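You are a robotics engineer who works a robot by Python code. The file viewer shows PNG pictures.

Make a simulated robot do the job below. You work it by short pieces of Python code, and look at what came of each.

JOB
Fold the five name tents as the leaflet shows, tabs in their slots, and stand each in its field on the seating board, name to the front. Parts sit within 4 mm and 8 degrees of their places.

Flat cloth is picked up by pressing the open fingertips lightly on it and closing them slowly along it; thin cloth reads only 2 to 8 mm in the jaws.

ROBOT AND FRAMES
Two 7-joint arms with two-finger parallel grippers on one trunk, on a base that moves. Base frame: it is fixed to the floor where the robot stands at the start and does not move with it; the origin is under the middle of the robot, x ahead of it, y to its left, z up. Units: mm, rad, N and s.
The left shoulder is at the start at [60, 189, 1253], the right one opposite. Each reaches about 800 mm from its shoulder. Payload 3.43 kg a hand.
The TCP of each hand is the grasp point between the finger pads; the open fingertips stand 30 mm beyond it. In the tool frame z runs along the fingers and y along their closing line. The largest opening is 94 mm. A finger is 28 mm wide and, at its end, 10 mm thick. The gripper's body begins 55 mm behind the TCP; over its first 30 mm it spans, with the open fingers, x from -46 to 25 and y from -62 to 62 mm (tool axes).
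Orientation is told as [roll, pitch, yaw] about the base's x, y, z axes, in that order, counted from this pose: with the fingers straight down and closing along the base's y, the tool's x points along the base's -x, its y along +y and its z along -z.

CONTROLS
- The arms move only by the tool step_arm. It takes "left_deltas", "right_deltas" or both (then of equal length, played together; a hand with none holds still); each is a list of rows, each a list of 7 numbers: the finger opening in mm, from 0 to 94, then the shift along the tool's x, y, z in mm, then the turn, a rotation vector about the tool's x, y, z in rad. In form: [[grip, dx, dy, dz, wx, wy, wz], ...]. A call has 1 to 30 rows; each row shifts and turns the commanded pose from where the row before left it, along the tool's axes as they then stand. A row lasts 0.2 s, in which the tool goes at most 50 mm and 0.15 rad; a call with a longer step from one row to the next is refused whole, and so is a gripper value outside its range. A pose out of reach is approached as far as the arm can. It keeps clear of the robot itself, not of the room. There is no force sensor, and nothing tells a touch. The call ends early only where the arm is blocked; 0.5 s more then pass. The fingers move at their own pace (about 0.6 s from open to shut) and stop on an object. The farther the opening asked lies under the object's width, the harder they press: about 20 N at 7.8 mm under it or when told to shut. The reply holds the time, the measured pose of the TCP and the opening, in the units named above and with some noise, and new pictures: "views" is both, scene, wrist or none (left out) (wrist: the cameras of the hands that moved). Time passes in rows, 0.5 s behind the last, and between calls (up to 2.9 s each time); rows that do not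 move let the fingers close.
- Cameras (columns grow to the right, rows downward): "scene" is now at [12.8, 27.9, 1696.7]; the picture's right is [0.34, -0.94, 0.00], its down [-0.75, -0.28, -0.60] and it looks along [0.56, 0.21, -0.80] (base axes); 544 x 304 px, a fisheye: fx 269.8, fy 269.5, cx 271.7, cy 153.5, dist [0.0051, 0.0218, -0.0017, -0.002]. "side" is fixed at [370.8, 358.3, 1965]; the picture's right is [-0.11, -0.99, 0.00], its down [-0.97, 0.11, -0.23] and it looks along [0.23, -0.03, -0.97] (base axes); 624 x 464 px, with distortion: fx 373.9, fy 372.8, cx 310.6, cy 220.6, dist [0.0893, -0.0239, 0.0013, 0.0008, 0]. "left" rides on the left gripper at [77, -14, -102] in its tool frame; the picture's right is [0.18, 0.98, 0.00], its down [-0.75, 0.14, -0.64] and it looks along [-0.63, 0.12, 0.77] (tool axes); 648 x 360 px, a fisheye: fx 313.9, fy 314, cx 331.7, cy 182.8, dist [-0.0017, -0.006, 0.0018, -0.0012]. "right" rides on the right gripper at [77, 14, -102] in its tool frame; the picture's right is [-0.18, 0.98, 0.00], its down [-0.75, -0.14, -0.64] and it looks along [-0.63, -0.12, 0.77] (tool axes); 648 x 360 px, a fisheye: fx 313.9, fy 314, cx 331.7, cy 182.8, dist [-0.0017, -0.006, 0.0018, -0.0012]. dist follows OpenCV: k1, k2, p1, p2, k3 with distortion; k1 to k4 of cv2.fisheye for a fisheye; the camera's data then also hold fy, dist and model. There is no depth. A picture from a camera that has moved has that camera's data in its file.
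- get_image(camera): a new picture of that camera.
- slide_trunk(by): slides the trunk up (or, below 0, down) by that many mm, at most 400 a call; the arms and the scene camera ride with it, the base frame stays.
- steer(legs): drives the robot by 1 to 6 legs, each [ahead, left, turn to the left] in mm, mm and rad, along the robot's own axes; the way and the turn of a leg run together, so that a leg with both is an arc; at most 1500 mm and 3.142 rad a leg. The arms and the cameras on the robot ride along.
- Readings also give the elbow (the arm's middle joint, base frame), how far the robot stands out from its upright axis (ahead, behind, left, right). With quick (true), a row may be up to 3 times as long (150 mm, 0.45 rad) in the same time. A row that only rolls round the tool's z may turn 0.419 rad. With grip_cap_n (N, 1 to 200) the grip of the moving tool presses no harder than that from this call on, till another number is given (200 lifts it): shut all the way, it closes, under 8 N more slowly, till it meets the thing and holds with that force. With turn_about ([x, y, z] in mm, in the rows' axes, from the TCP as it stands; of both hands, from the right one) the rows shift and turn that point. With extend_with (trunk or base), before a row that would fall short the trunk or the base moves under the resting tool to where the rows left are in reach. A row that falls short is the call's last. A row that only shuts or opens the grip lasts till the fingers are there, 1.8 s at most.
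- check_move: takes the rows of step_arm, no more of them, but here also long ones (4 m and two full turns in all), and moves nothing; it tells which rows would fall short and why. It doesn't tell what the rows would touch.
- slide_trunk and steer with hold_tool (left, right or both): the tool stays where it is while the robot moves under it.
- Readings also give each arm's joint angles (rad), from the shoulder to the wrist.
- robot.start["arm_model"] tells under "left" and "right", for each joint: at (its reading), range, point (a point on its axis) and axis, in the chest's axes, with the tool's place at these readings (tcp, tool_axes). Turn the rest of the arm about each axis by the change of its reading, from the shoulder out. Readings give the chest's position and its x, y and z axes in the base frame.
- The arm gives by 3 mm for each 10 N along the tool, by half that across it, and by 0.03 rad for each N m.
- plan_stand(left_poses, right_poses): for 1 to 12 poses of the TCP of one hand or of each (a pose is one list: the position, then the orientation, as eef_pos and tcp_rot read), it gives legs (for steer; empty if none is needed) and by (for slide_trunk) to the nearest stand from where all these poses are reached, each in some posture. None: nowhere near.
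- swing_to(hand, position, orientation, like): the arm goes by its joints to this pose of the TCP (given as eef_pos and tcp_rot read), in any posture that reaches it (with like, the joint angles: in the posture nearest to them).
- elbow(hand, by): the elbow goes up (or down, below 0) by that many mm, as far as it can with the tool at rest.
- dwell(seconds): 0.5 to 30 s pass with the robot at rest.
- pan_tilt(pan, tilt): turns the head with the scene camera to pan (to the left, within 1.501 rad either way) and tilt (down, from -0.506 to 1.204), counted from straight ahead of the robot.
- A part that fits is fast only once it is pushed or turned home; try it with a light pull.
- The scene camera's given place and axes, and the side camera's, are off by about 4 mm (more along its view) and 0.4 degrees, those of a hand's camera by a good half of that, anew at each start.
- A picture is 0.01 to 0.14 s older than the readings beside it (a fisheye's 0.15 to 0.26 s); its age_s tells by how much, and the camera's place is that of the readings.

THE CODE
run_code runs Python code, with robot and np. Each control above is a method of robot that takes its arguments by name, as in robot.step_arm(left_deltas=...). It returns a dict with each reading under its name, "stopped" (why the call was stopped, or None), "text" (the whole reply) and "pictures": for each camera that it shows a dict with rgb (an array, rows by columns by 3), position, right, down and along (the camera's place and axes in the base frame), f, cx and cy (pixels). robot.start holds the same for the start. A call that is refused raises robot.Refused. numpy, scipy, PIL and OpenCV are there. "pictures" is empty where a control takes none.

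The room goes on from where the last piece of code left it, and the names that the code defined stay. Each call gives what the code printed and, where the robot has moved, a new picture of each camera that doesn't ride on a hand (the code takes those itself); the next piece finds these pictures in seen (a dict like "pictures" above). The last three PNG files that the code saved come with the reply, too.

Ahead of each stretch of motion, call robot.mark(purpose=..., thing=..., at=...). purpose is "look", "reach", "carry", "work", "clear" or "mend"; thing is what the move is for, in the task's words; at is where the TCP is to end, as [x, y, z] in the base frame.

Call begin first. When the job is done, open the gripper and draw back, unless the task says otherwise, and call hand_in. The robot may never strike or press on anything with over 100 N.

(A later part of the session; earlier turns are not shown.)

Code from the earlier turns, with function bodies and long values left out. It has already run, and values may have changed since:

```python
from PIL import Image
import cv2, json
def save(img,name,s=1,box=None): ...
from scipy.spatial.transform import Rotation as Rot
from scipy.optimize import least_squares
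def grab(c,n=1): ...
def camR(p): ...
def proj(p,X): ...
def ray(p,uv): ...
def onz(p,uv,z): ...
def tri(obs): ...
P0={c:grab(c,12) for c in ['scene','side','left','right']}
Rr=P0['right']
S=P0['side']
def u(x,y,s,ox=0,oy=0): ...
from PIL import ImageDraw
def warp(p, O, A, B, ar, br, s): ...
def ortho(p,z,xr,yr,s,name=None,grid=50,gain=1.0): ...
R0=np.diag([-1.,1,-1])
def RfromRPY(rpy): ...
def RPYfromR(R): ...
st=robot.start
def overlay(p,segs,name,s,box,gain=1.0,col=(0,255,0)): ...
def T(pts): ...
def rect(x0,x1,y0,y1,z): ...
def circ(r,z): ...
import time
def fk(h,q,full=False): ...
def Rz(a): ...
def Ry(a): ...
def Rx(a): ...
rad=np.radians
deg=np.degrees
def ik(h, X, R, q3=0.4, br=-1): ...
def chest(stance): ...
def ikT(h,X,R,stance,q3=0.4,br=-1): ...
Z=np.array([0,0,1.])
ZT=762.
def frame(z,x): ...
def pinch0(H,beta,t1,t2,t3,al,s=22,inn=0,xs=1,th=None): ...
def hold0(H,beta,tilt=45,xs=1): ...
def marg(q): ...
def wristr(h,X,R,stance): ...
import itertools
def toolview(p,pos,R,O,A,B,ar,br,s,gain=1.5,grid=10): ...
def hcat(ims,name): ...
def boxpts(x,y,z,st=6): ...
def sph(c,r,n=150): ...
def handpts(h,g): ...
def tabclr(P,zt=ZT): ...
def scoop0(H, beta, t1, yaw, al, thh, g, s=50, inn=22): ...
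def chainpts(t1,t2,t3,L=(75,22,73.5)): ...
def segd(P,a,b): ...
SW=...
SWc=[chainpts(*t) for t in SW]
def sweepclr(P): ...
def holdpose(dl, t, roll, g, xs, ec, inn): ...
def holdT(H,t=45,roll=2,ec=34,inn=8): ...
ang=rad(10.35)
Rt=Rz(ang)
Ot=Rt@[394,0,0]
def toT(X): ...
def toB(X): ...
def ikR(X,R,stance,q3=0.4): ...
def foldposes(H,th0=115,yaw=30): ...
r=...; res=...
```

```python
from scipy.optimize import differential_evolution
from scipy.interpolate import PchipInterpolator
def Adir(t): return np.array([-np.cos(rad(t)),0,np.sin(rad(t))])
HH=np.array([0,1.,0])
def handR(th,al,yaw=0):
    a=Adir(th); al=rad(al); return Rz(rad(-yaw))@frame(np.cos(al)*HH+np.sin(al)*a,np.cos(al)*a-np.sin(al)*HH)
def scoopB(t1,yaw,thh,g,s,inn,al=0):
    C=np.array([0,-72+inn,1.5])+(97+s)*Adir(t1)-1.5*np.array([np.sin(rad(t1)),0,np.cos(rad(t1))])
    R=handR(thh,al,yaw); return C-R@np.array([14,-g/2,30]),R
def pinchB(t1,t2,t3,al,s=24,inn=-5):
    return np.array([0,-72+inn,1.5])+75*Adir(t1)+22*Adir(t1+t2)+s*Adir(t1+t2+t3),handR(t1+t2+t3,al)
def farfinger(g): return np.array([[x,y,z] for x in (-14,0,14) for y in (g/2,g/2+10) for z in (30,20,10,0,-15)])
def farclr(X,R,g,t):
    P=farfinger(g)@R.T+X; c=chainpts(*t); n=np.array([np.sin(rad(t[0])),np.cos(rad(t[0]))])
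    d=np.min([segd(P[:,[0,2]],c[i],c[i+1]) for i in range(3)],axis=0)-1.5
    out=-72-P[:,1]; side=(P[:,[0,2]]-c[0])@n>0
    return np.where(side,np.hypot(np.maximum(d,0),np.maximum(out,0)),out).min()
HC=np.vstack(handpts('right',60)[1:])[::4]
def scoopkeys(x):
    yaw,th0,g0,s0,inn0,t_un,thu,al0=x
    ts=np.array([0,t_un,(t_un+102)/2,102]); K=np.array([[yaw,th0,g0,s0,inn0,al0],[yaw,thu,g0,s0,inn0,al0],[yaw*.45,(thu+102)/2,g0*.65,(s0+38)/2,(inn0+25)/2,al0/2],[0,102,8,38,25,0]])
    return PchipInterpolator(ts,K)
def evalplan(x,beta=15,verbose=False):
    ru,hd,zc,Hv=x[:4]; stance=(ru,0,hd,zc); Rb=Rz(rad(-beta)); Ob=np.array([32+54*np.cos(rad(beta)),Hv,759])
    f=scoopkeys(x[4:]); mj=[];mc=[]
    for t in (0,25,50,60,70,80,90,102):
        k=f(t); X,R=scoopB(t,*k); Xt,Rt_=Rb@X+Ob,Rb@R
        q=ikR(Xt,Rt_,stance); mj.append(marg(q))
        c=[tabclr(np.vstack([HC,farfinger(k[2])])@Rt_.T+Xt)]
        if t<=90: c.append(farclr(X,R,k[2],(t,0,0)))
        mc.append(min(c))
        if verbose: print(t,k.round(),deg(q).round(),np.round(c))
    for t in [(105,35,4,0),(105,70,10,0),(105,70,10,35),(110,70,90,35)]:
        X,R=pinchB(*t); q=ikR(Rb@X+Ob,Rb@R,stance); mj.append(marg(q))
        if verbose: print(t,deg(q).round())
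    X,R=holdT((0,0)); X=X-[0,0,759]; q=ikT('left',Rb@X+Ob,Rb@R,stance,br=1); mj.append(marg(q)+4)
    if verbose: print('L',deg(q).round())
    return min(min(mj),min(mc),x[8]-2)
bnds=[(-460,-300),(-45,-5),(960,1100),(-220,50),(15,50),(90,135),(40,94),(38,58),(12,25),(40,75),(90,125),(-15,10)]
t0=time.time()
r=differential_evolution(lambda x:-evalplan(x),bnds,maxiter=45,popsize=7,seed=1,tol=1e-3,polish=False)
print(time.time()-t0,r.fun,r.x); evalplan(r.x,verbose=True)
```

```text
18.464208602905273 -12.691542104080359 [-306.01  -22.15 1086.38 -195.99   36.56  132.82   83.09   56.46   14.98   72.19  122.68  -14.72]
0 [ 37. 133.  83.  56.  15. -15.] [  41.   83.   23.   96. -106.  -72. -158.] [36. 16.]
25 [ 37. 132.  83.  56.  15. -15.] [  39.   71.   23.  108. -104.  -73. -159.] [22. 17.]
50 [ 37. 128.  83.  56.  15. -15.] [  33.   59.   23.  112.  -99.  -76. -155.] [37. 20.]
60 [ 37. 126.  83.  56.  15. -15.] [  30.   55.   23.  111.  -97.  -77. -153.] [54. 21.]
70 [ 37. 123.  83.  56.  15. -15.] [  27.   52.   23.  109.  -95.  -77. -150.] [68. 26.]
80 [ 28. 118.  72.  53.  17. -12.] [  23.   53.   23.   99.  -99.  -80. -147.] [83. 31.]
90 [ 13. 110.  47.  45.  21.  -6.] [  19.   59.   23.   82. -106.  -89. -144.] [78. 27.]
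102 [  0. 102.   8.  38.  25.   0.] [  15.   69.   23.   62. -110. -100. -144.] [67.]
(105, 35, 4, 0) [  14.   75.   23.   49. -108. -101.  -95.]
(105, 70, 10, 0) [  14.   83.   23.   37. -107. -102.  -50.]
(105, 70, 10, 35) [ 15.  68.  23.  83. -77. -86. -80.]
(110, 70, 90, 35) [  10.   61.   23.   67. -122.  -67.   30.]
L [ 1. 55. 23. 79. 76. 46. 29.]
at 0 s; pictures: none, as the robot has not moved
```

```python
LOG=[]
def rd(n=6):
    rs=[robot.dwell if False else None]
    return None
def show(r,keys=None):
    print('stopped',r['stopped'],'t',r['time'])
    for h in ('left','right'):
        print(h,toT(r[h+'_eef_pos']),r[h+'_tcp_rot'],'w',r[h+'_width'],'q',deg(r[h+'_joint angles']).round())
    print('base',r['robot x, y, heading'],'chest',r['chest position'])
def leg_to(r,ru,rv,hd):
    x,y,t=r['robot x, y, heading']; tg=toB([ru,rv,0]); dt=rad(hd)+ang-t
    d=Rz(-t-dt/2)@(tg-[x,y,0]); d/=np.sinc(dt/2/np.pi)
    return [float(d[0]),float(d[1]),float(dt)]
print(robot.get_image(camera='left').keys())
robot.mark(purpose='reach',thing='MEMBER name tent blank',at=toB([195,14,792]).round().tolist())
lg=leg_to(robot.start,-306,190,-22); print(lg)
r=robot.steer(legs=[lg]); show(r)
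P1={c:grab(c,8) for c in ['left','right','scene']}
r=robot.slide_trunk(by=-160); show(r); print(r['text'])
P2={c:grab(c,8) for c in ['left','right','scene','side']}
save(np.vstack([np.hstack([P1['left']['rgb'],P1['right']['rgb']]),np.hstack([P2['left']['rgb'],P2['right']['rgb']])]),'a.png',1.2)
```

```text
dict_keys(['stopped', 'text', 'taken', 'pictures'])
[31.041330937127867, 209.35822011650356, -0.20533085785733937]
stopped None t 2.4
left [ 195.94  406.53 1007.9 ] [-0.002, 0.002, -0.208] w 93.8 q [ 31.  34.  21. 102.   0.  24. -32.]
right [  17.39   57.32 1041.5 ] [0.0, 0.002, -0.209] w 94.0 q [-32.  23.  24. 109.   0.  24.  32.]
base [50.3, 205.3, -0.202] chest [55.5, 207.5, 1252.4]
stopped None t 4.9
left [196.95 405.43 850.  ] [-0.002, 0.002, -0.208] w 93.8 q [ 31.  33.  21. 101.   0.  24. -32.]
right [ 17.08  57.28 882.1 ] [0.0, 0.002, -0.209] w 94.0 q [-32.  23.  24. 109.  -0.  24.  33.]
base [50.3, 205.2, -0.202] chest [54.3, 207.2, 1092.8]
time: 4.9
left_eef_pos: [508.5, 505.0, 850.0]
left_tcp_rot: [-0.002, 0.002, -0.208]
left_width: 93.8
left_joint angles: [0.548, 0.583, 0.374, 1.768, 0.0, 0.417, -0.55]
left_elbow: [377.5, 457.1, 1288.5]
right_eef_pos: [394.1, 130.2, 882.1]
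right_tcp_rot: [0.0, 0.002, -0.209]
right_width: 94.0
right_joint angles: [-0.567, 0.401, 0.415, 1.909, -0.002, 0.415, 0.569]
right_elbow: [263.1, 79.6, 1319.2]
trunk travel left (down, up): [-665.0, 325.0]
robot x, y, heading: [50.3, 205.2, -0.202]
stands out: [438.0, 253.0, 449.0, 278.0]
chest position: [54.3, 207.2, 1092.8]
chest axes: [[0.9784, -0.2066, -0.0014], [0.2066, 0.9784, -0.0011], [0.0016, 0.0008, 1.0]]
head pan, tilt: [0.353, 0.925]
at 5 s; pictures: scene, side, a.png
```

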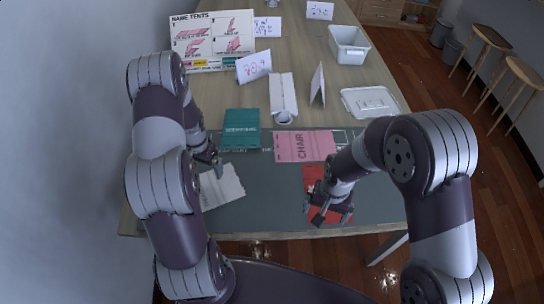

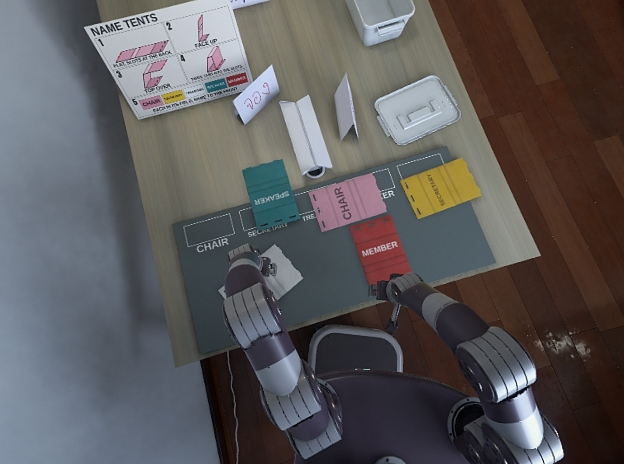

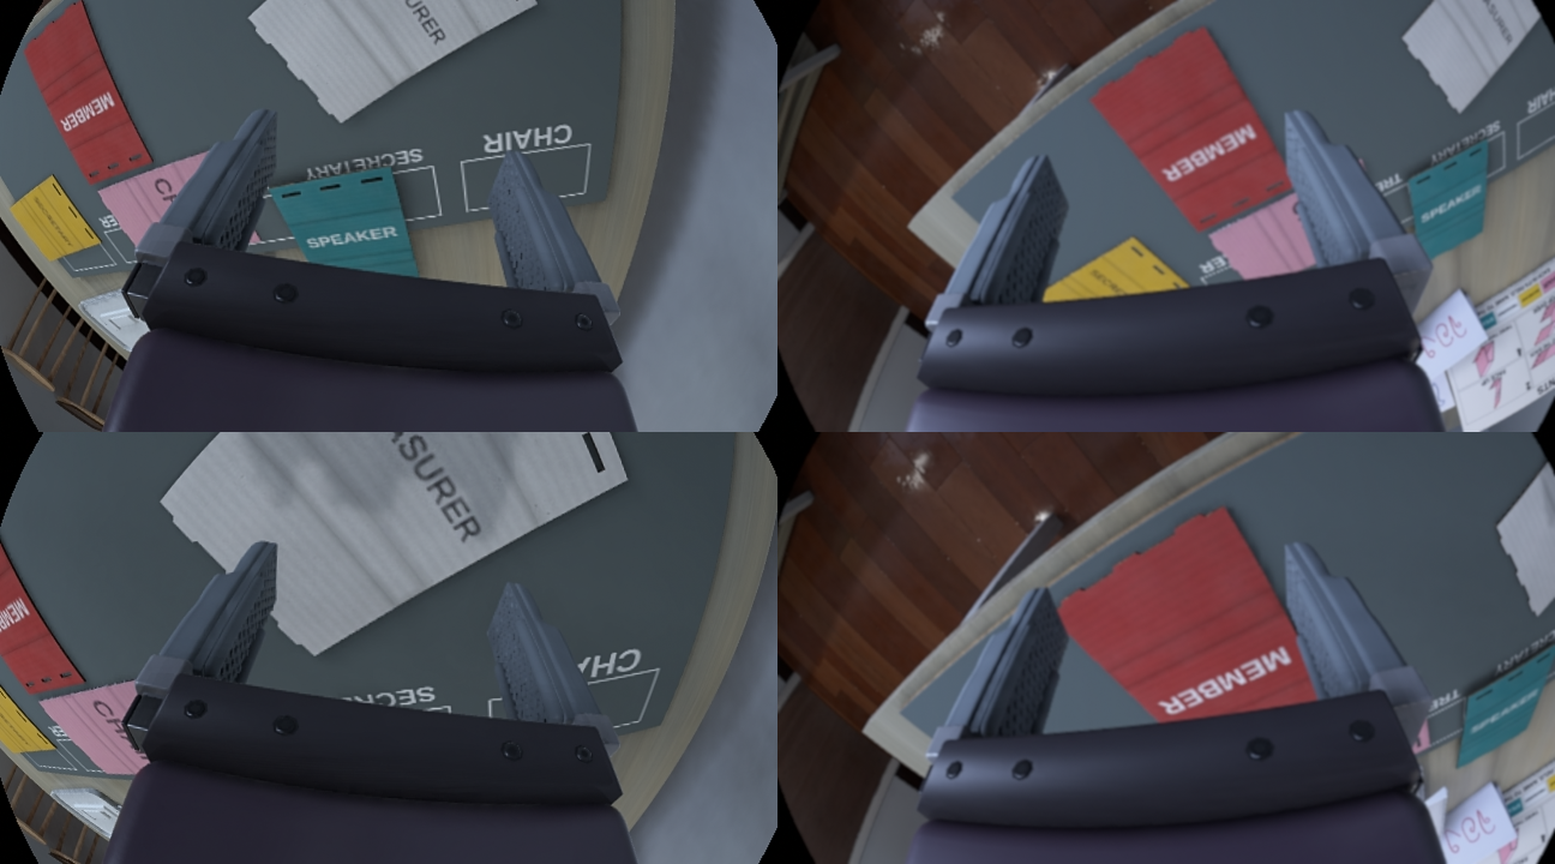

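```python
rr=robot.get_image(camera='left'); print(rr['text'],rr['taken'])
CORR={c:np.zeros(6) for c in ('left','right','side','scene')}
for D in (P0,P1,P2):
    for c,p in D.items(): p['cam']=c
def cc(p,corr=None):
    k=(CORR if corr is None else corr)[p['cam']]; q=dict(p); M=camR(p)
    q['position']=p['position']+M.T@k[:3]; M2=Rot.from_rotvec(k[3:]).as_matrix()@M
    q['right'],q['down'],q['along']=M2; return q
def orthoT(p,z,ur,vr,s,name=None,grid=50,gain=1.3):
    im=warp(cc(p),toB([0,0,z]),-Rt[:,1],-Rt[:,0],(-vr[1],-vr[0]),(-ur[1],-ur[0]),s)
    im=Image.fromarray(np.clip(im*gain,0,255).astype(np.uint8)); d=ImageDraw.Draw(im)
    if grid:
        for x in range(int(np.ceil(ur[0]/grid))*grid,int(ur[1]),grid):
            d.text((2,(ur[1]-x)*s),str(x),fill=(255,255,0))
            for y in range(int(np.ceil(vr[0]/grid))*grid,int(vr[1]),grid):
                cx,cy=(vr[1]-y)*s,(ur[1]-x)*s
                d.line([cx-3,cy,cx+3,cy],fill=(255,255,0));d.line([cx,cy-3,cx,cy+3],fill=(255,255,0))
        for y in range(int(np.ceil(vr[0]/grid))*grid,int(vr[1]),grid): d.text(((vr[1]-y)*s,2),str(y),fill=(255,255,0))
    if name: im.save(name)
    return im
def vcat(ims,name):
    H=sum(i.height for i in ims);W=max(i.width for i in ims); o=Image.new('RGB',(W,H)); y=0
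    for i in ims: o.paste(i,(0,y)); y+=i.height
    o.save(name); return o
vcat([orthoT(p,762,(-20,480),(-400,700),1.3) for p in (S,P1['left'])],'a.png')
vcat([orthoT(p,762,(-20,480),(-400,700),1.3) for p in (P1['right'],P2['left'])],'b.png')
orthoT(P2['right'],762,(0,200),(-100,130),6,'c.png',10)
```

```text
taken
at 5 s; pictures: a.png, b.png, c.png
```

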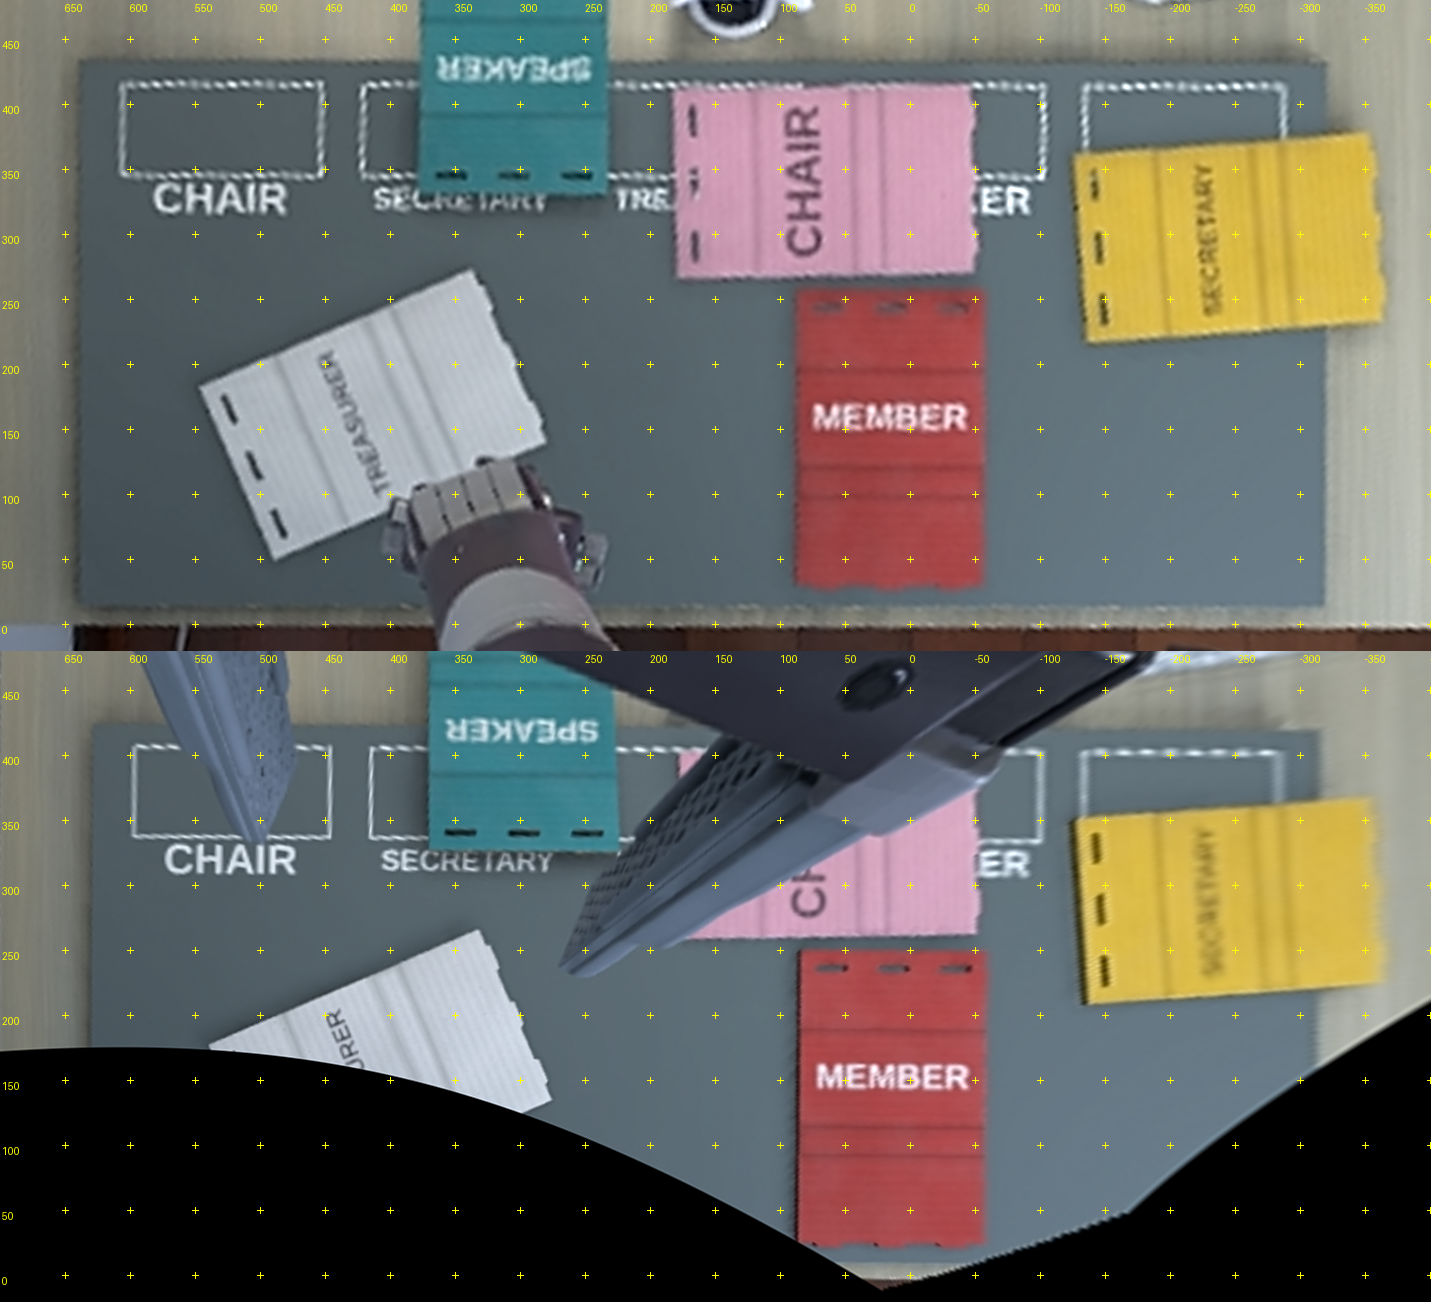

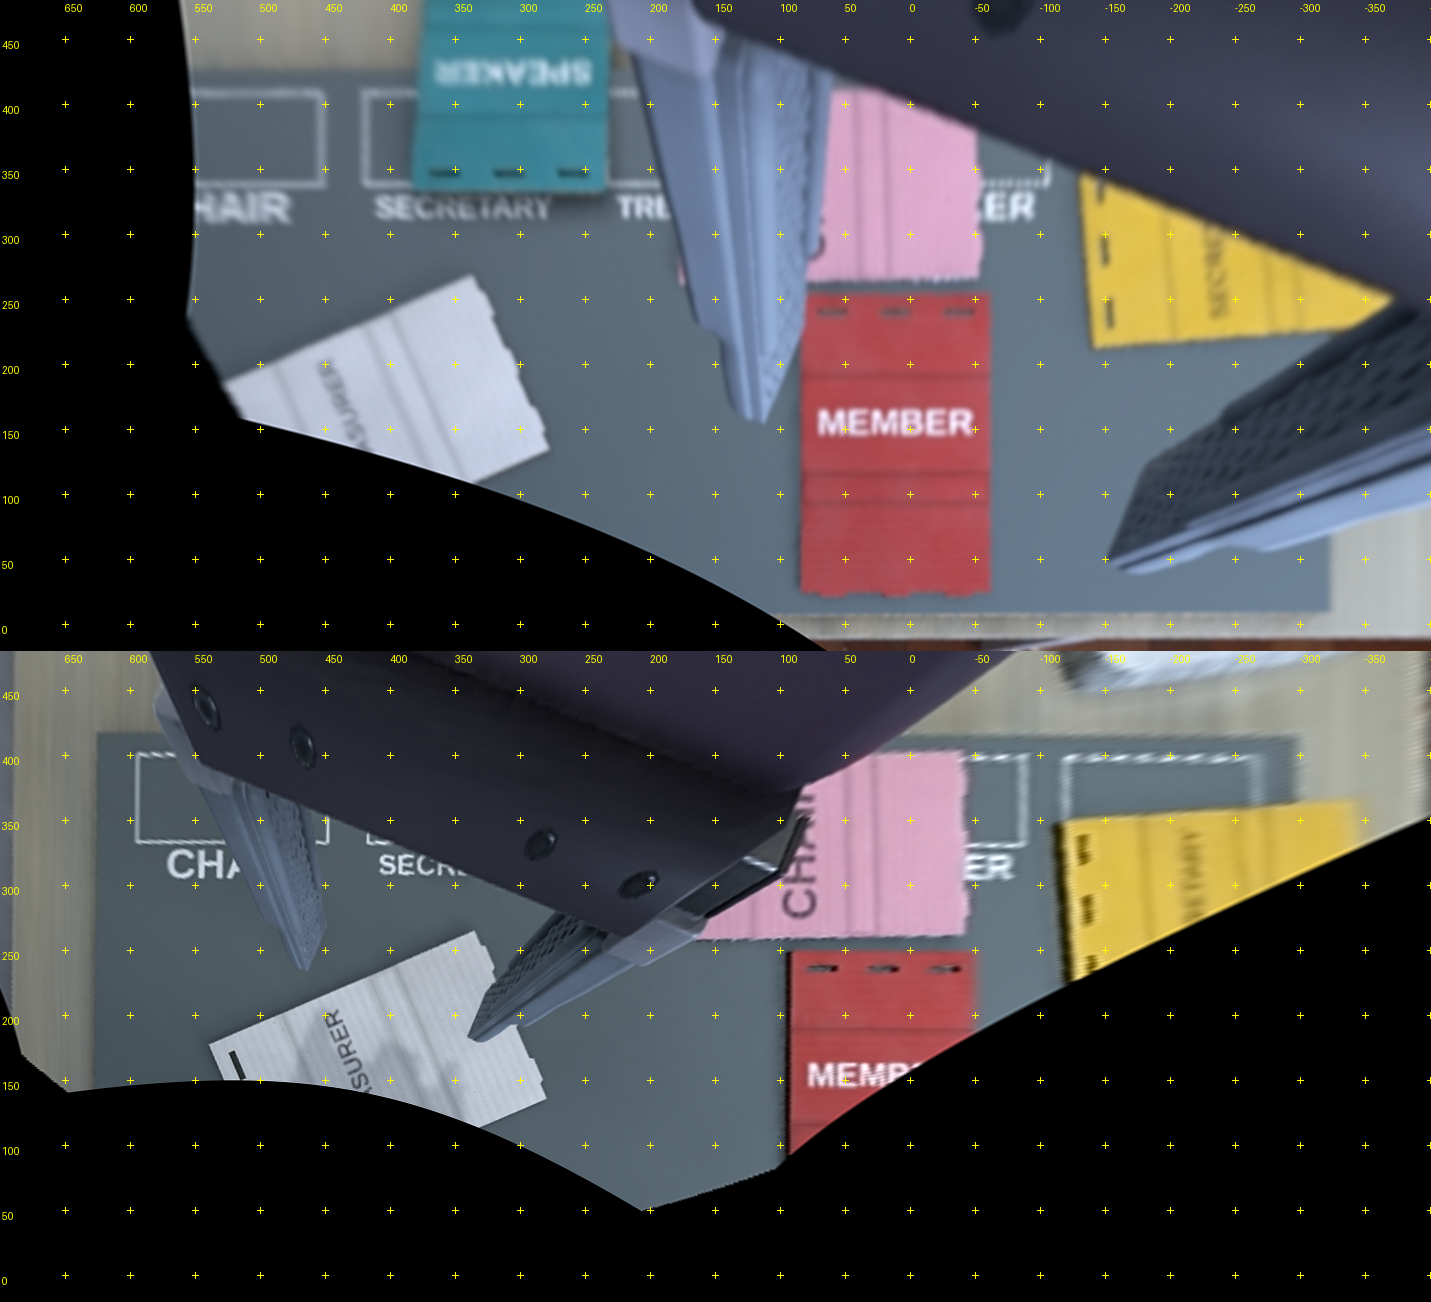

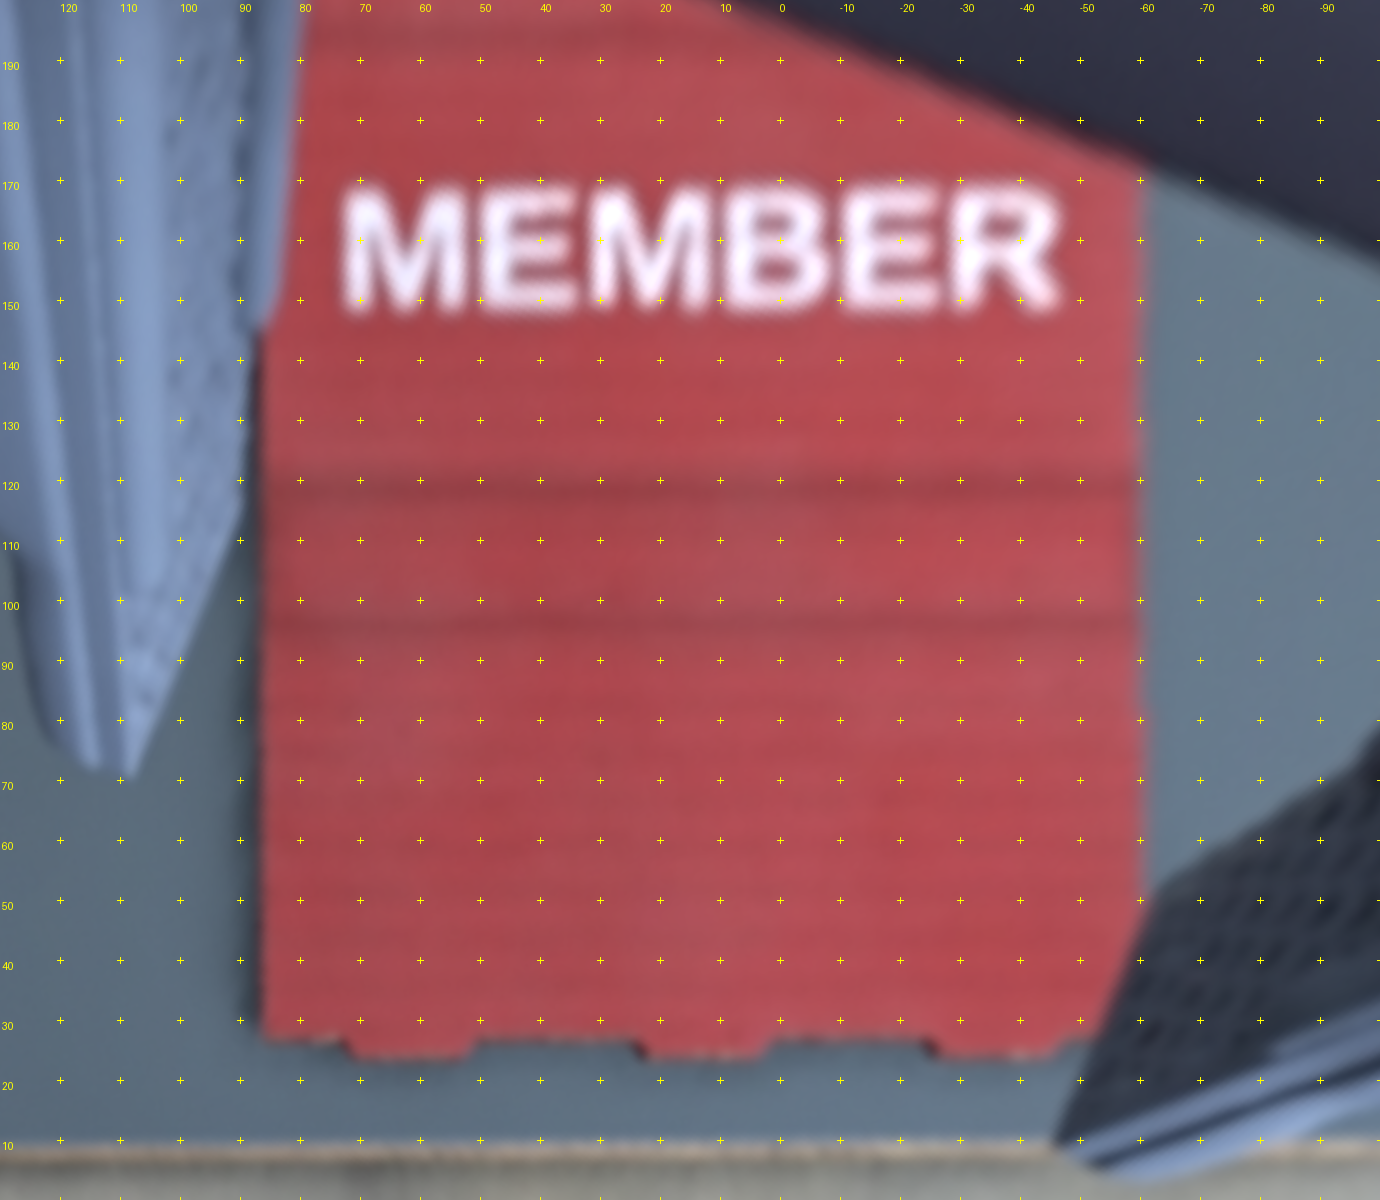

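```python
MASK={}
for c,poly in dict(left=[(150,720),(195,470),(240,380),(330,280),(415,170),(475,170),(470,300),(430,410),(820,460),(800,320),(840,240),(895,250),(945,315),(1050,490),(1080,720)],
  right=[(205,720),(235,520),(345,355),(420,245),(460,245),(500,340),(455,490),(880,435),(835,280),(835,175),(900,175),(965,230),(1105,440),(1085,590),(1130,720)]).items():
    m=np.ones((360,648),np.uint8); cv2.fillPoly(m,[(np.array(poly)/2).astype(np.int32)],0)
    yy,xx=np.mgrid[:360,:648]; m[np.hypot(xx-331.7,yy-182.8)>325]=0; m[:3]=0;m[-3:]=0; MASK[c]=m
def patch(p,X,half,s=2):
    q=cc(p); im=warp(q,X,Rt[:,0],Rt[:,1],(-half,half+1e-6),(-half,half+1e-6),s).mean(2); return im
def visible(p,X,half):
    q=cc(p); g=np.linspace(-half,half,7); P=np.array([X+a*Rt[:,0]+b*Rt[:,1] for a in g for b in g]); uv=proj(q,P).round().astype(int)
    H,W=p['rgb'].shape[:2]
    if (uv<2).any() or (uv[:,0]>W-3).any() or (uv[:,1]>H-3).any(): return False
    return p['cam'] not in MASK or MASK[p['cam']][uv[:,1],uv[:,0]].all()
def res_mm(p,X):
    uv=proj(cc(p),[X,X+Rt[:,0],X+Rt[:,1]]); return 1/np.linalg.svd(uv[1:]-uv[0])[1].min()
def match(pa,pb,X,half=14,sr=11,s=2):
    ra,rb=res_mm(pa,X),res_mm(pb,X); sg=lambda r:0.6*np.sqrt(max(max(ra,rb)**2-r*r,0.3))*s
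    a=cv2.GaussianBlur(patch(pa,X,half),(0,0),sg(ra)); b=cv2.GaussianBlur(patch(pb,X,half+sr),(0,0),sg(rb))
    m=cv2.matchTemplate(b,a,cv2.TM_CCOEFF_NORMED); j,i=np.unravel_index(m.argmax(),m.shape)
    if not(0<i<m.shape[1]-1 and 0<j<m.shape[0]-1): return None
    di=.5*(m[j,i-1]-m[j,i+1])/(m[j,i-1]-2*m[j,i]+m[j,i+1]); dj=.5*(m[j-1,i]-m[j+1,i])/(m[j-1,i]-2*m[j,i]+m[j+1,i])
    return X+Rt[:,0]*((i+di)/s-sr)+Rt[:,1]*((j+dj)/s-sr),m[j,i]
FEAT=[(160,58,1),(160,28,1),(160,-2,1),(160,-32,1),(138,283,1),(268,333,1),(130,416,1),(160,429,1),(190,442,1),(180,540,1),(50,485,1),(115,512,1),(78,497,1),(160,522,1),
 (322,565,0),(322,540,0),(322,490,0),(340,600,0),(340,450,0),(410,600,0),(410,450,0),(340,418,0),(410,418,0),(320,395,0),(320,215,0),(322,-80,0),(340,-100,0),(410,-100,0),(410,-132,0),(410,-285,0),(428,635,0),
 (295,80,1),(325,80,1),(380,80,1),(242,60,1),(242,12,1),(242,-36,1),(240,-148,1),(288,-145,1),(335,-142,1),(260,-231,1),(310,-229,1),(28,-58,1)]
VIEWS=[P0['left'],P1['left'],P2['left'],P0['right'],P1['right'],P2['right'],P0['side'],P2['side'],P0['scene'],P1['scene'],P2['scene']]
def collect(views,feats,zb,sr=11):
    out=[]
    for fu,fv,k in feats:
        X=toB([fu,fv,zb+3*k]); vs=[p for p in views if visible(p,X,16) and res_mm(p,X)<5.5]
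        if len(vs)<2: continue
        ref=min(vs,key=lambda p:res_mm(p,X)*(1.3 if p['cam']=='right' else 1)); ob=[(ref,proj(cc(ref),X)[0])]
        for p in vs:
            if p is ref: continue
            m=match(ref,p,X,sr=sr)
            if m and m[1]>0.88: ob.append((p,proj(cc(p),m[0])[0]))
        if len(ob)>1: out.append((X,k,ob))
    return out
OBS=collect(VIEWS,FEAT,759); print(len(OBS),[len(o[2]) for o in OBS])
CAMS=['left','right','side','scene']
def bundle(OBS,extra=None):
    def f(x):
        C={c:x[6*i:6*i+6] for i,c in enumerate(CAMS)}; out=[]; cache={}
        for X,k,ob in OBS:
            pts=[];ws=[]
            for p,uv in ob:
                if id(p) not in cache: cache[id(p)]=cc(p,C)
                pts.append(onz(cache[id(p)],uv,x[24]+x[25]*k)[0,:2]); ws.append(1/(0.25+0.2*WS[(id(p),tuple(X))]))
            pts=np.array(pts);ws=np.array(ws); m=(pts*ws[:,None]**2).sum(0)/(ws**2).sum(); out.append(((pts-m)*ws[:,None]).ravel())
        for c in CAMS: out.append(C[c]/(np.array([2,2,2.5,.005,.005,.005]) if c in MASK else np.array([4,4,6,.007,.007,.007])))
        out.append([(x[25]-3)/0.7])
        if extra: out.append(extra(C,x))
        return np.concatenate(out)
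    WS={(id(p),tuple(X)):res_mm(p,X) for X,k,ob in OBS for p,uv in ob}
    x0=np.concatenate([CORR[c] for c in CAMS]+[[759,3]])
    s=least_squares(f,x0,loss='soft_l1',x_scale=np.array([1,1,1,.003,.003,.003]*4+[1,1]),max_nfev=15)
    sd=np.sqrt(np.diag(np.linalg.inv(s.jac.T@s.jac)))
    print('rms',np.sqrt(np.mean(s.fun**2)),'z,t',s.x[24:],sd[24:])
    for i,c in enumerate(CAMS): print(c,s.x[6*i:6*i+3],deg(s.x[6*i+3:6*i+6]),'sd',sd[6*i:6*i+3],deg(sd[6*i+3:6*i+6]))
    return s.x
x=bundle(OBS)
```

```text
41 [7, 8, 6, 6, 10, 11, 3, 3, 4, 2, 2, 2, 2, 4, 2, 3, 4, 4, 2, 3, 3, 3, 6, 4, 3, 3, 2, 2, 2, 4, 5, 4, 3, 2, 3, 6, 5, 3, 5, 4, 5]
rms 0.8340322261802458 z,t [762.28   2.84] [2.25 0.41]
left [  3.36   0.45 -10.45] [-0.1  -0.59  0.12] sd [2.05 1.64 2.23] [0.08 0.11 0.11]
right [ 2.09 -4.19  0.42] [-0.14 -0.17 -0.26] sd [1.9  1.96 1.86] [0.1  0.11 0.11]
side [ 7.93 -0.8  -1.84] [ 0.45  0.37 -0.01] sd [5.2  3.75 2.78] [0.18 0.23 0.15]
scene [2.16 1.53 1.15] [-0.11  0.1   0.  ] sd [3.18 2.86 2.9 ] [0.15 0.16 0.14]
at 5 s; pictures: none, as the robot has not moved
```

```python
def zoom(p,box,s,gain=1.6,grid=5):
    im=Image.fromarray(np.clip(p.get('flt',p['rgb'])*float(gain),0,255).astype(np.uint8)).crop(box); im=im.resize((int(im.width*s),int(im.height*s)),Image.BICUBIC); d=ImageDraw.Draw(im)
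    if grid:
        for x in range(-(-box[0]//grid)*grid,box[2],grid):
            if x%(2*grid)==0: d.text(((x-box[0]+.5)*s-8,0),str(x),fill=(255,255,0))
            for y in range(-(-box[1]//grid)*grid,box[3],grid): d.point([((x-box[0]+.5)*s+i,(y-box[1]+.5)*s+j) for i in (-1,0) for j in (-1,0)],fill=(255,255,0))
        for y in range(-(-box[1]//(2*grid))*2*grid,box[3],2*grid): d.text((0,(y-box[1]+.5)*s-5),str(y),fill=(255,255,0))
    return im
hcat([zoom(P1['left'],(200,80,245,150),9),zoom(P2['left'],(200,80,245,150),9),zoom(P1['left'],(395,115,440,185),9),zoom(P2['left'],(395,115,440,185),9)],'a.png')
hcat([zoom(P0['right'],(205,120,250,190),9),zoom(P1['right'],(205,120,250,190),9),zoom(P0['right'],(413,82,458,152),9),zoom(P2['right'],(413,82,458,152),9)],'b.png')
vcat([zoom(P1['left'],(140,210,510,290),4,2.5,10),zoom(P1['right'],(130,225,510,305),4,2.5,10)],'c.png')
def nomcam(h):
    s=1 if h=='left' else -1
    p=dict(P0[h]); R=RfromRPY(st[h+'_tcp_rot']); X=np.array(st[h+'_eef_pos'])
    print(h,R.T@(p['position']-X),(camR(p)@R).round(4).tolist())
nomcam('left');nomcam('right')
```

```text
left [  77.5   -13.3  -101.46] [[0.1814, 0.9834, 0.0014], [-0.7533, 0.1399, -0.6426], [-0.6322, 0.1155, 0.7662]]
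right [  77.49   14.27 -102.35] [[-0.1848, 0.9828, -0.001], [-0.7531, -0.1422, -0.6424], [-0.6314, -0.118, 0.7664]]
at 5 s; pictures: a.png, b.png, c.png
```

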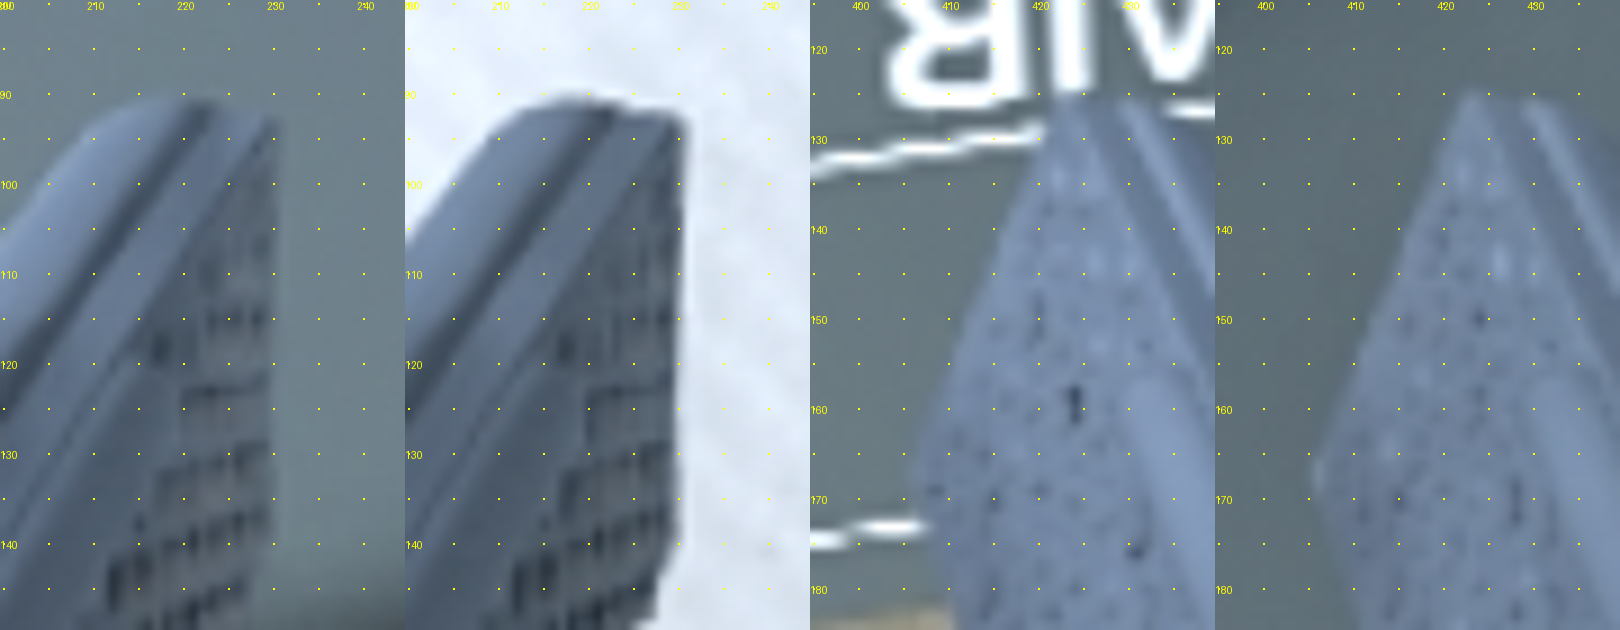

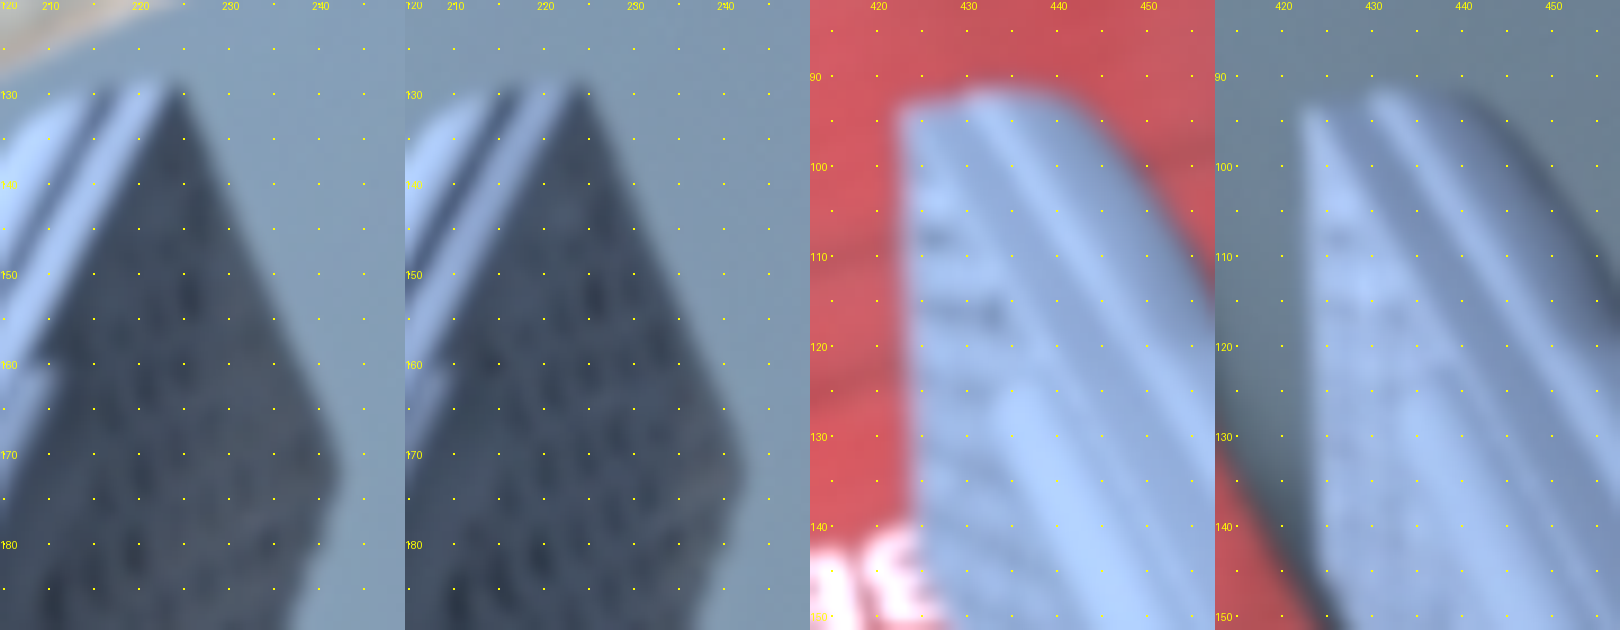

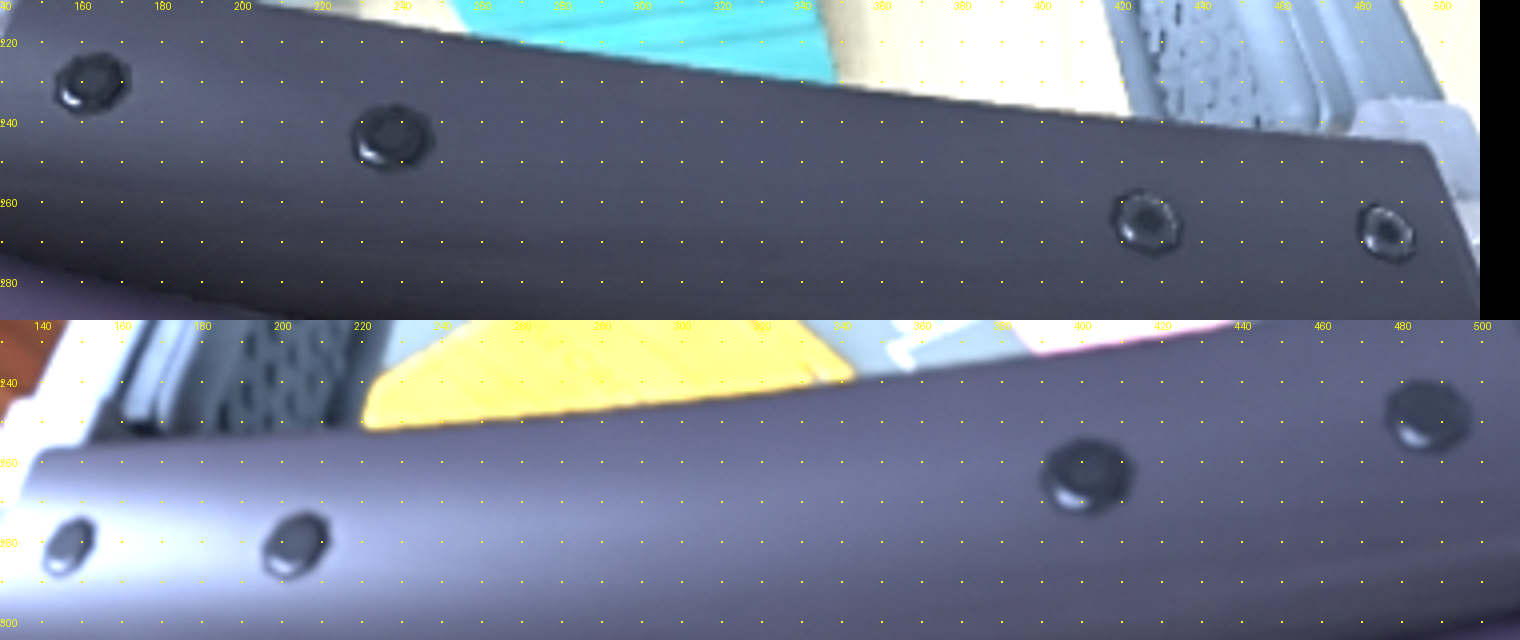

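```python
def camtool(h):
    s=1 if h=='left' else -1
    p={k:v for k,v in P0[h].items() if k not in('rgb','flt')}
    p['position']=np.array([77.3,-13.8*s,-102.]); p['right']=np.array([.183*s,.983,0]); p['down']=np.array([-.7532,.141*s,-.6425]); p['along']=np.array([-.6318,.1168*s,.7663]); return p
CT={h:camtool(h) for h in ('left','right')}
FO={'left':np.array([(230.3,92.2),(229.7,139.5),(422.3,124.8),(405,167.5),(162.5,230.3),(237.5,243.8),(426.2,265),(486.2,267.8)]),
    'right':np.array([(224.5,128.3),(243,171),(422.3,93.2),(423.7,144),(146.6,281.2),(203.5,280.8),(401.4,263.5),(486.4,248.3)])}
def handres(C,g):
    wx,gy,tz,xs,y1,y2,zs=g
    P=np.array([[wx,-gy,tz],[-wx,-gy,tz],[wx,gy,tz],[-wx,gy,tz],[xs,-y2,zs],[xs,-y1,zs],[xs,y1,zs],[xs,y2,zs]])
    W=np.array([[.6,.7],[.6,2],[.6,.7],[.6,2]]+[[.5,.5]]*4)
    return np.concatenate([((proj(cc(CT[h],C),P)-FO[h])/W).ravel() for h in FO]+[[(wx-13.5)/.7,(gy-47)/.4,(tz-30)/.5,(xs-25)/3]])
def bundle(OBS):
    def f(x):
        C={c:x[6*i:6*i+6] for i,c in enumerate(CAMS)}; out=[]; cache={}
        for X,k,ob in OBS:
            pts=[];ws=[]
            for p,uv in ob:
                if id(p) not in cache: cache[id(p)]=cc(p,C)
                pts.append(onz(cache[id(p)],uv,x[24]+x[25]*k)[0,:2]); ws.append(1/(0.3+0.25*WS[(id(p),tuple(X))]))
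            pts=np.array(pts);ws=np.array(ws); m=(pts*ws[:,None]**2).sum(0)/(ws**2).sum(); out.append(((pts-m)*ws[:,None]).ravel())
        for c in CAMS: out.append(C[c]/(np.array([2.5,2.5,4,.005,.005,.005]) if c in MASK else np.array([4,4,7,.007,.007,.007])))
        out.append([(x[25]-3)/0.7]); out.append(handres(C,x[26:]))
        return np.concatenate(out)
    WS={(id(p),tuple(X)):res_mm(p,X) for X,k,ob in OBS for p,uv in ob}
    x0=np.concatenate([CORR[c] for c in CAMS]+[[759,3,14,47,30,25,21,38,-62]])
    s=least_squares(f,x0,loss='soft_l1',x_scale=np.array([1,1,1,.003,.003,.003]*4+[1]*9),max_nfev=25)
    sd=np.sqrt(np.diag(np.linalg.inv(s.jac.T@s.jac)))
    print('rms',np.sqrt(np.mean(s.fun**2)),'z,t,hand',s.x[24:],sd[24:]); print(s.fun[-36:].round(1))
    for i,c in enumerate(CAMS): print(c,s.x[6*i:6*i+3],deg(s.x[6*i+3:6*i+6]),'sd',sd[6*i:6*i+3],deg(sd[6*i+3:6*i+6]))
    return s.x
x=bundle(OBS)
CORR={c:x[6*i:6*i+6] for i,c in enumerate(CAMS)}
OBS=collect(VIEWS,FEAT,x[24],sr=4); x=bundle(OBS); CORR={c:x[6*i:6*i+6] for i,c in enumerate(CAMS)}
for p in VIEWS:
    d=[]
    for X,k,ob in OBS:
        pts=np.array([onz(cc(q),uv,x[24]+x[25]*k)[0] for q,uv in ob])
        for (q,uv),pt in zip(ob,pts):
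            if q is p: d.append((pt-np.median(pts,0))@Rt)
    print(p['cam'],len(d),np.median(d,0)[:2],np.std(d,0)[:2])
```

```text
rms 0.7883309996527368 z,t,hand [760.78   3.33  13.94  48.22  30.01  24.08  21.98  40.05 -64.96] [1.83 0.46 0.3  0.62 0.49 0.63 0.38 0.68 1.31]
[ 1.3  0.   0.7  0.3 -0.  -0.8  0.5 -0.3  0.2 -0.   0.2  0.1 -0.5 -0.2 -1.2 -0.1 -0.2  0.3  0.2  0.5 -0.1  1.   0.6 -0.1 -0.5 -0.2 -0.6 -0.1  0.2  0.   0.5
  0.5  0.6  3.1  0.  -0.3]
left [ 2.39  1.85 -4.83] [-0.09 -0.36  0.14] sd [0.18 0.53 1.96] [0.08 0.07 0.06]
right [ 4.2  -0.64  1.06] [-0.27  0.22 -0.19] sd [0.23 0.52 1.89] [0.09 0.06 0.06]
side [-0.43  0.54  4.37] [ 0.24 -0.09 -0.01] sd [3.16 3.63 2.4 ] [0.17 0.15 0.08]
scene [ 1.6  -0.46  4.97] [-0.09 -0.06 -0.02] sd [2.94 2.77 2.96] [0.16 0.16 0.12]
rms 0.6153514337544834 z,t,hand [761.41   2.78  13.87  48.01  29.99  24.27  21.79  39.71 -64.7 ] [1.81 0.46 0.3  0.6  0.49 0.62 0.37 0.66 1.29]
[ 1.1 -0.1  0.6  0.2 -0.  -0.7  0.4 -0.3  0.1 -0.1  0.2  0.  -0.3 -0.1 -1.   0.  -0.3  0.3  0.1  0.5 -0.2  1.   0.4 -0.1 -0.5 -0.1 -0.4 -0.   0.2 -0.1  0.4
  0.4  0.5  2.5 -0.  -0.2]
left [ 2.42  1.64 -4.11] [-0.06 -0.35  0.17] sd [0.18 0.53 1.92] [0.08 0.07 0.06]
right [ 4.01 -0.84  1.65] [-0.21  0.15 -0.19] sd [0.22 0.51 1.85] [0.09 0.06 0.05]
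side [0.81 0.86 6.18] [ 0.22 -0.03  0.03] sd [3.16 3.64 2.34] [0.17 0.15 0.08]
scene [ 1.26 -1.18  8.7 ] [-0.05 -0.07  0.03] sd [2.78 2.64 2.82] [0.15 0.15 0.11]
left 19 [ 0.24 -0.12] [0.45 0.69]
left 21 [-0.1  -0.15] [0.37 0.42]
left 5 [-0.35  1.3 ] [0.97 0.87]
right 12 [-0.4   0.21] [0.63 0.64]
right 15 [-0.21 -0.83] [0.72 0.93]
right 4 [0.99 0.7 ] [0.17 0.22]
side 37 [-0.  0.] [0.21 0.2 ]
side 31 [0. 0.] [0.14 0.19]
scene 6 [ 0.17 -0.13] [0.13 0.38]
scene 11 [-0.34 -0.1 ] [0.7  0.62]
scene 7 [0.23 0.34] [0.54 0.23]
at 5 s; pictures: none, as the robot has not moved
```

```python
ZB=761.5; TH=3.0
def BF(b):  # blank pose (u,v,yaw deg) of the first crease's middle -> origin, axes in base frame
    return toB([b[0],b[1],ZB]),Rt@Rz(rad(b[2]))
def orthoB(p,b,er,hr,s,z=None,grid=10,gain=1.4,lines=True):
    O,Rb=BF(b); z=TH if z is None else z
    im=warp(cc(p),O+[0,0,z],-Rb[:,1],-Rb[:,0],(-hr[1],-hr[0]),(-er[1],-er[0]),s)
    im=Image.fromarray(np.clip(im*gain,0,255).astype(np.uint8)); d=ImageDraw.Draw(im)
    px=lambda e,h:((hr[1]-h)*s,(er[1]-e)*s)
    if grid:
        for e in range(int(np.ceil(er[0]/grid))*grid,int(er[1]),grid):
            d.text((2,px(e,0)[1]-5),str(e),fill=(255,255,0))
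            for h in range(int(np.ceil(hr[0]/grid))*grid,int(hr[1]),grid): x,y=px(e,h); d.point([(x,y),(x+1,y),(x,y+1),(x-1,y),(x,y-1)],fill=(255,255,0))
        for h in range(int(np.ceil(hr[0]/grid))*grid,int(hr[1]),grid): d.text((px(0,h)[0]-6,2),str(h),fill=(255,255,0))
    return im
red=(194,13,0)
hcat([orthoB(p,red,(-180,75),(-80,80),3.2) for p in (P0['left'],P1['left'],P1['right'])],'a.png')
wh=(144,463,113)
hcat([orthoB(p,wh,(-180,75),(-80,80),3.2) for p in (P0['left'],P2['left'],P0['side'])],'b.png')
def prof(p,b,hs,er=(-180,75),z=None):
    O,Rb=BF(b); im=warp(cc(p),O+[0,0,TH if z is None else z],Rb[:,0],Rb[:,1],er,hs,4); return np.arange(er[0],er[1],.25),im.mean(0)
from scipy.signal import find_peaks
from scipy.ndimage import gaussian_filter1d as gf
for p in (P0['left'],P1['left'],P1['right'],P2['right'],S):
    e,c=prof(p,red,(-58,-40)); y=gf(c[:,0],2); g=np.gradient(y)
    print(p['cam'],'min',e[find_peaks(-y,prominence=5)[0]],'edges',e[find_peaks(np.abs(g),height=1.5)[0]])
```

```text
left min [-100.75  -78.75  -36.75  -28.25   -5.     44.     65.  ] edges [-170.    -41.75  -38.75  -34.5   -30.     40.75   46.     57.5    59.5    68.75   70.5 ]
left min [-100.75  -78.5   -36.5   -28.     -4.25   44.     67.  ] edges [-170.25  -48.25  -41.75  -38.5   -34.5   -30.25   41.     46.5    57.75   70.5 ]
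right min [-102.    -79.25  -37.5    -5.75   43.     63.  ] edges [-172.5   -30.75   40.25   45.75   57.5    67.75]
right min [-99.75 -77.75 -35.75 -10.25] edges [-170.25  -34.    -29.5   -19.  ]
side min [-101.25  -78.75  -51.75  -36.75  -27.     -5.     45.     65.  ] edges [-170.75  -49.75  -38.25  -34.75  -30.75   70.25]
at 5 s; pictures: a.png, b.png
```

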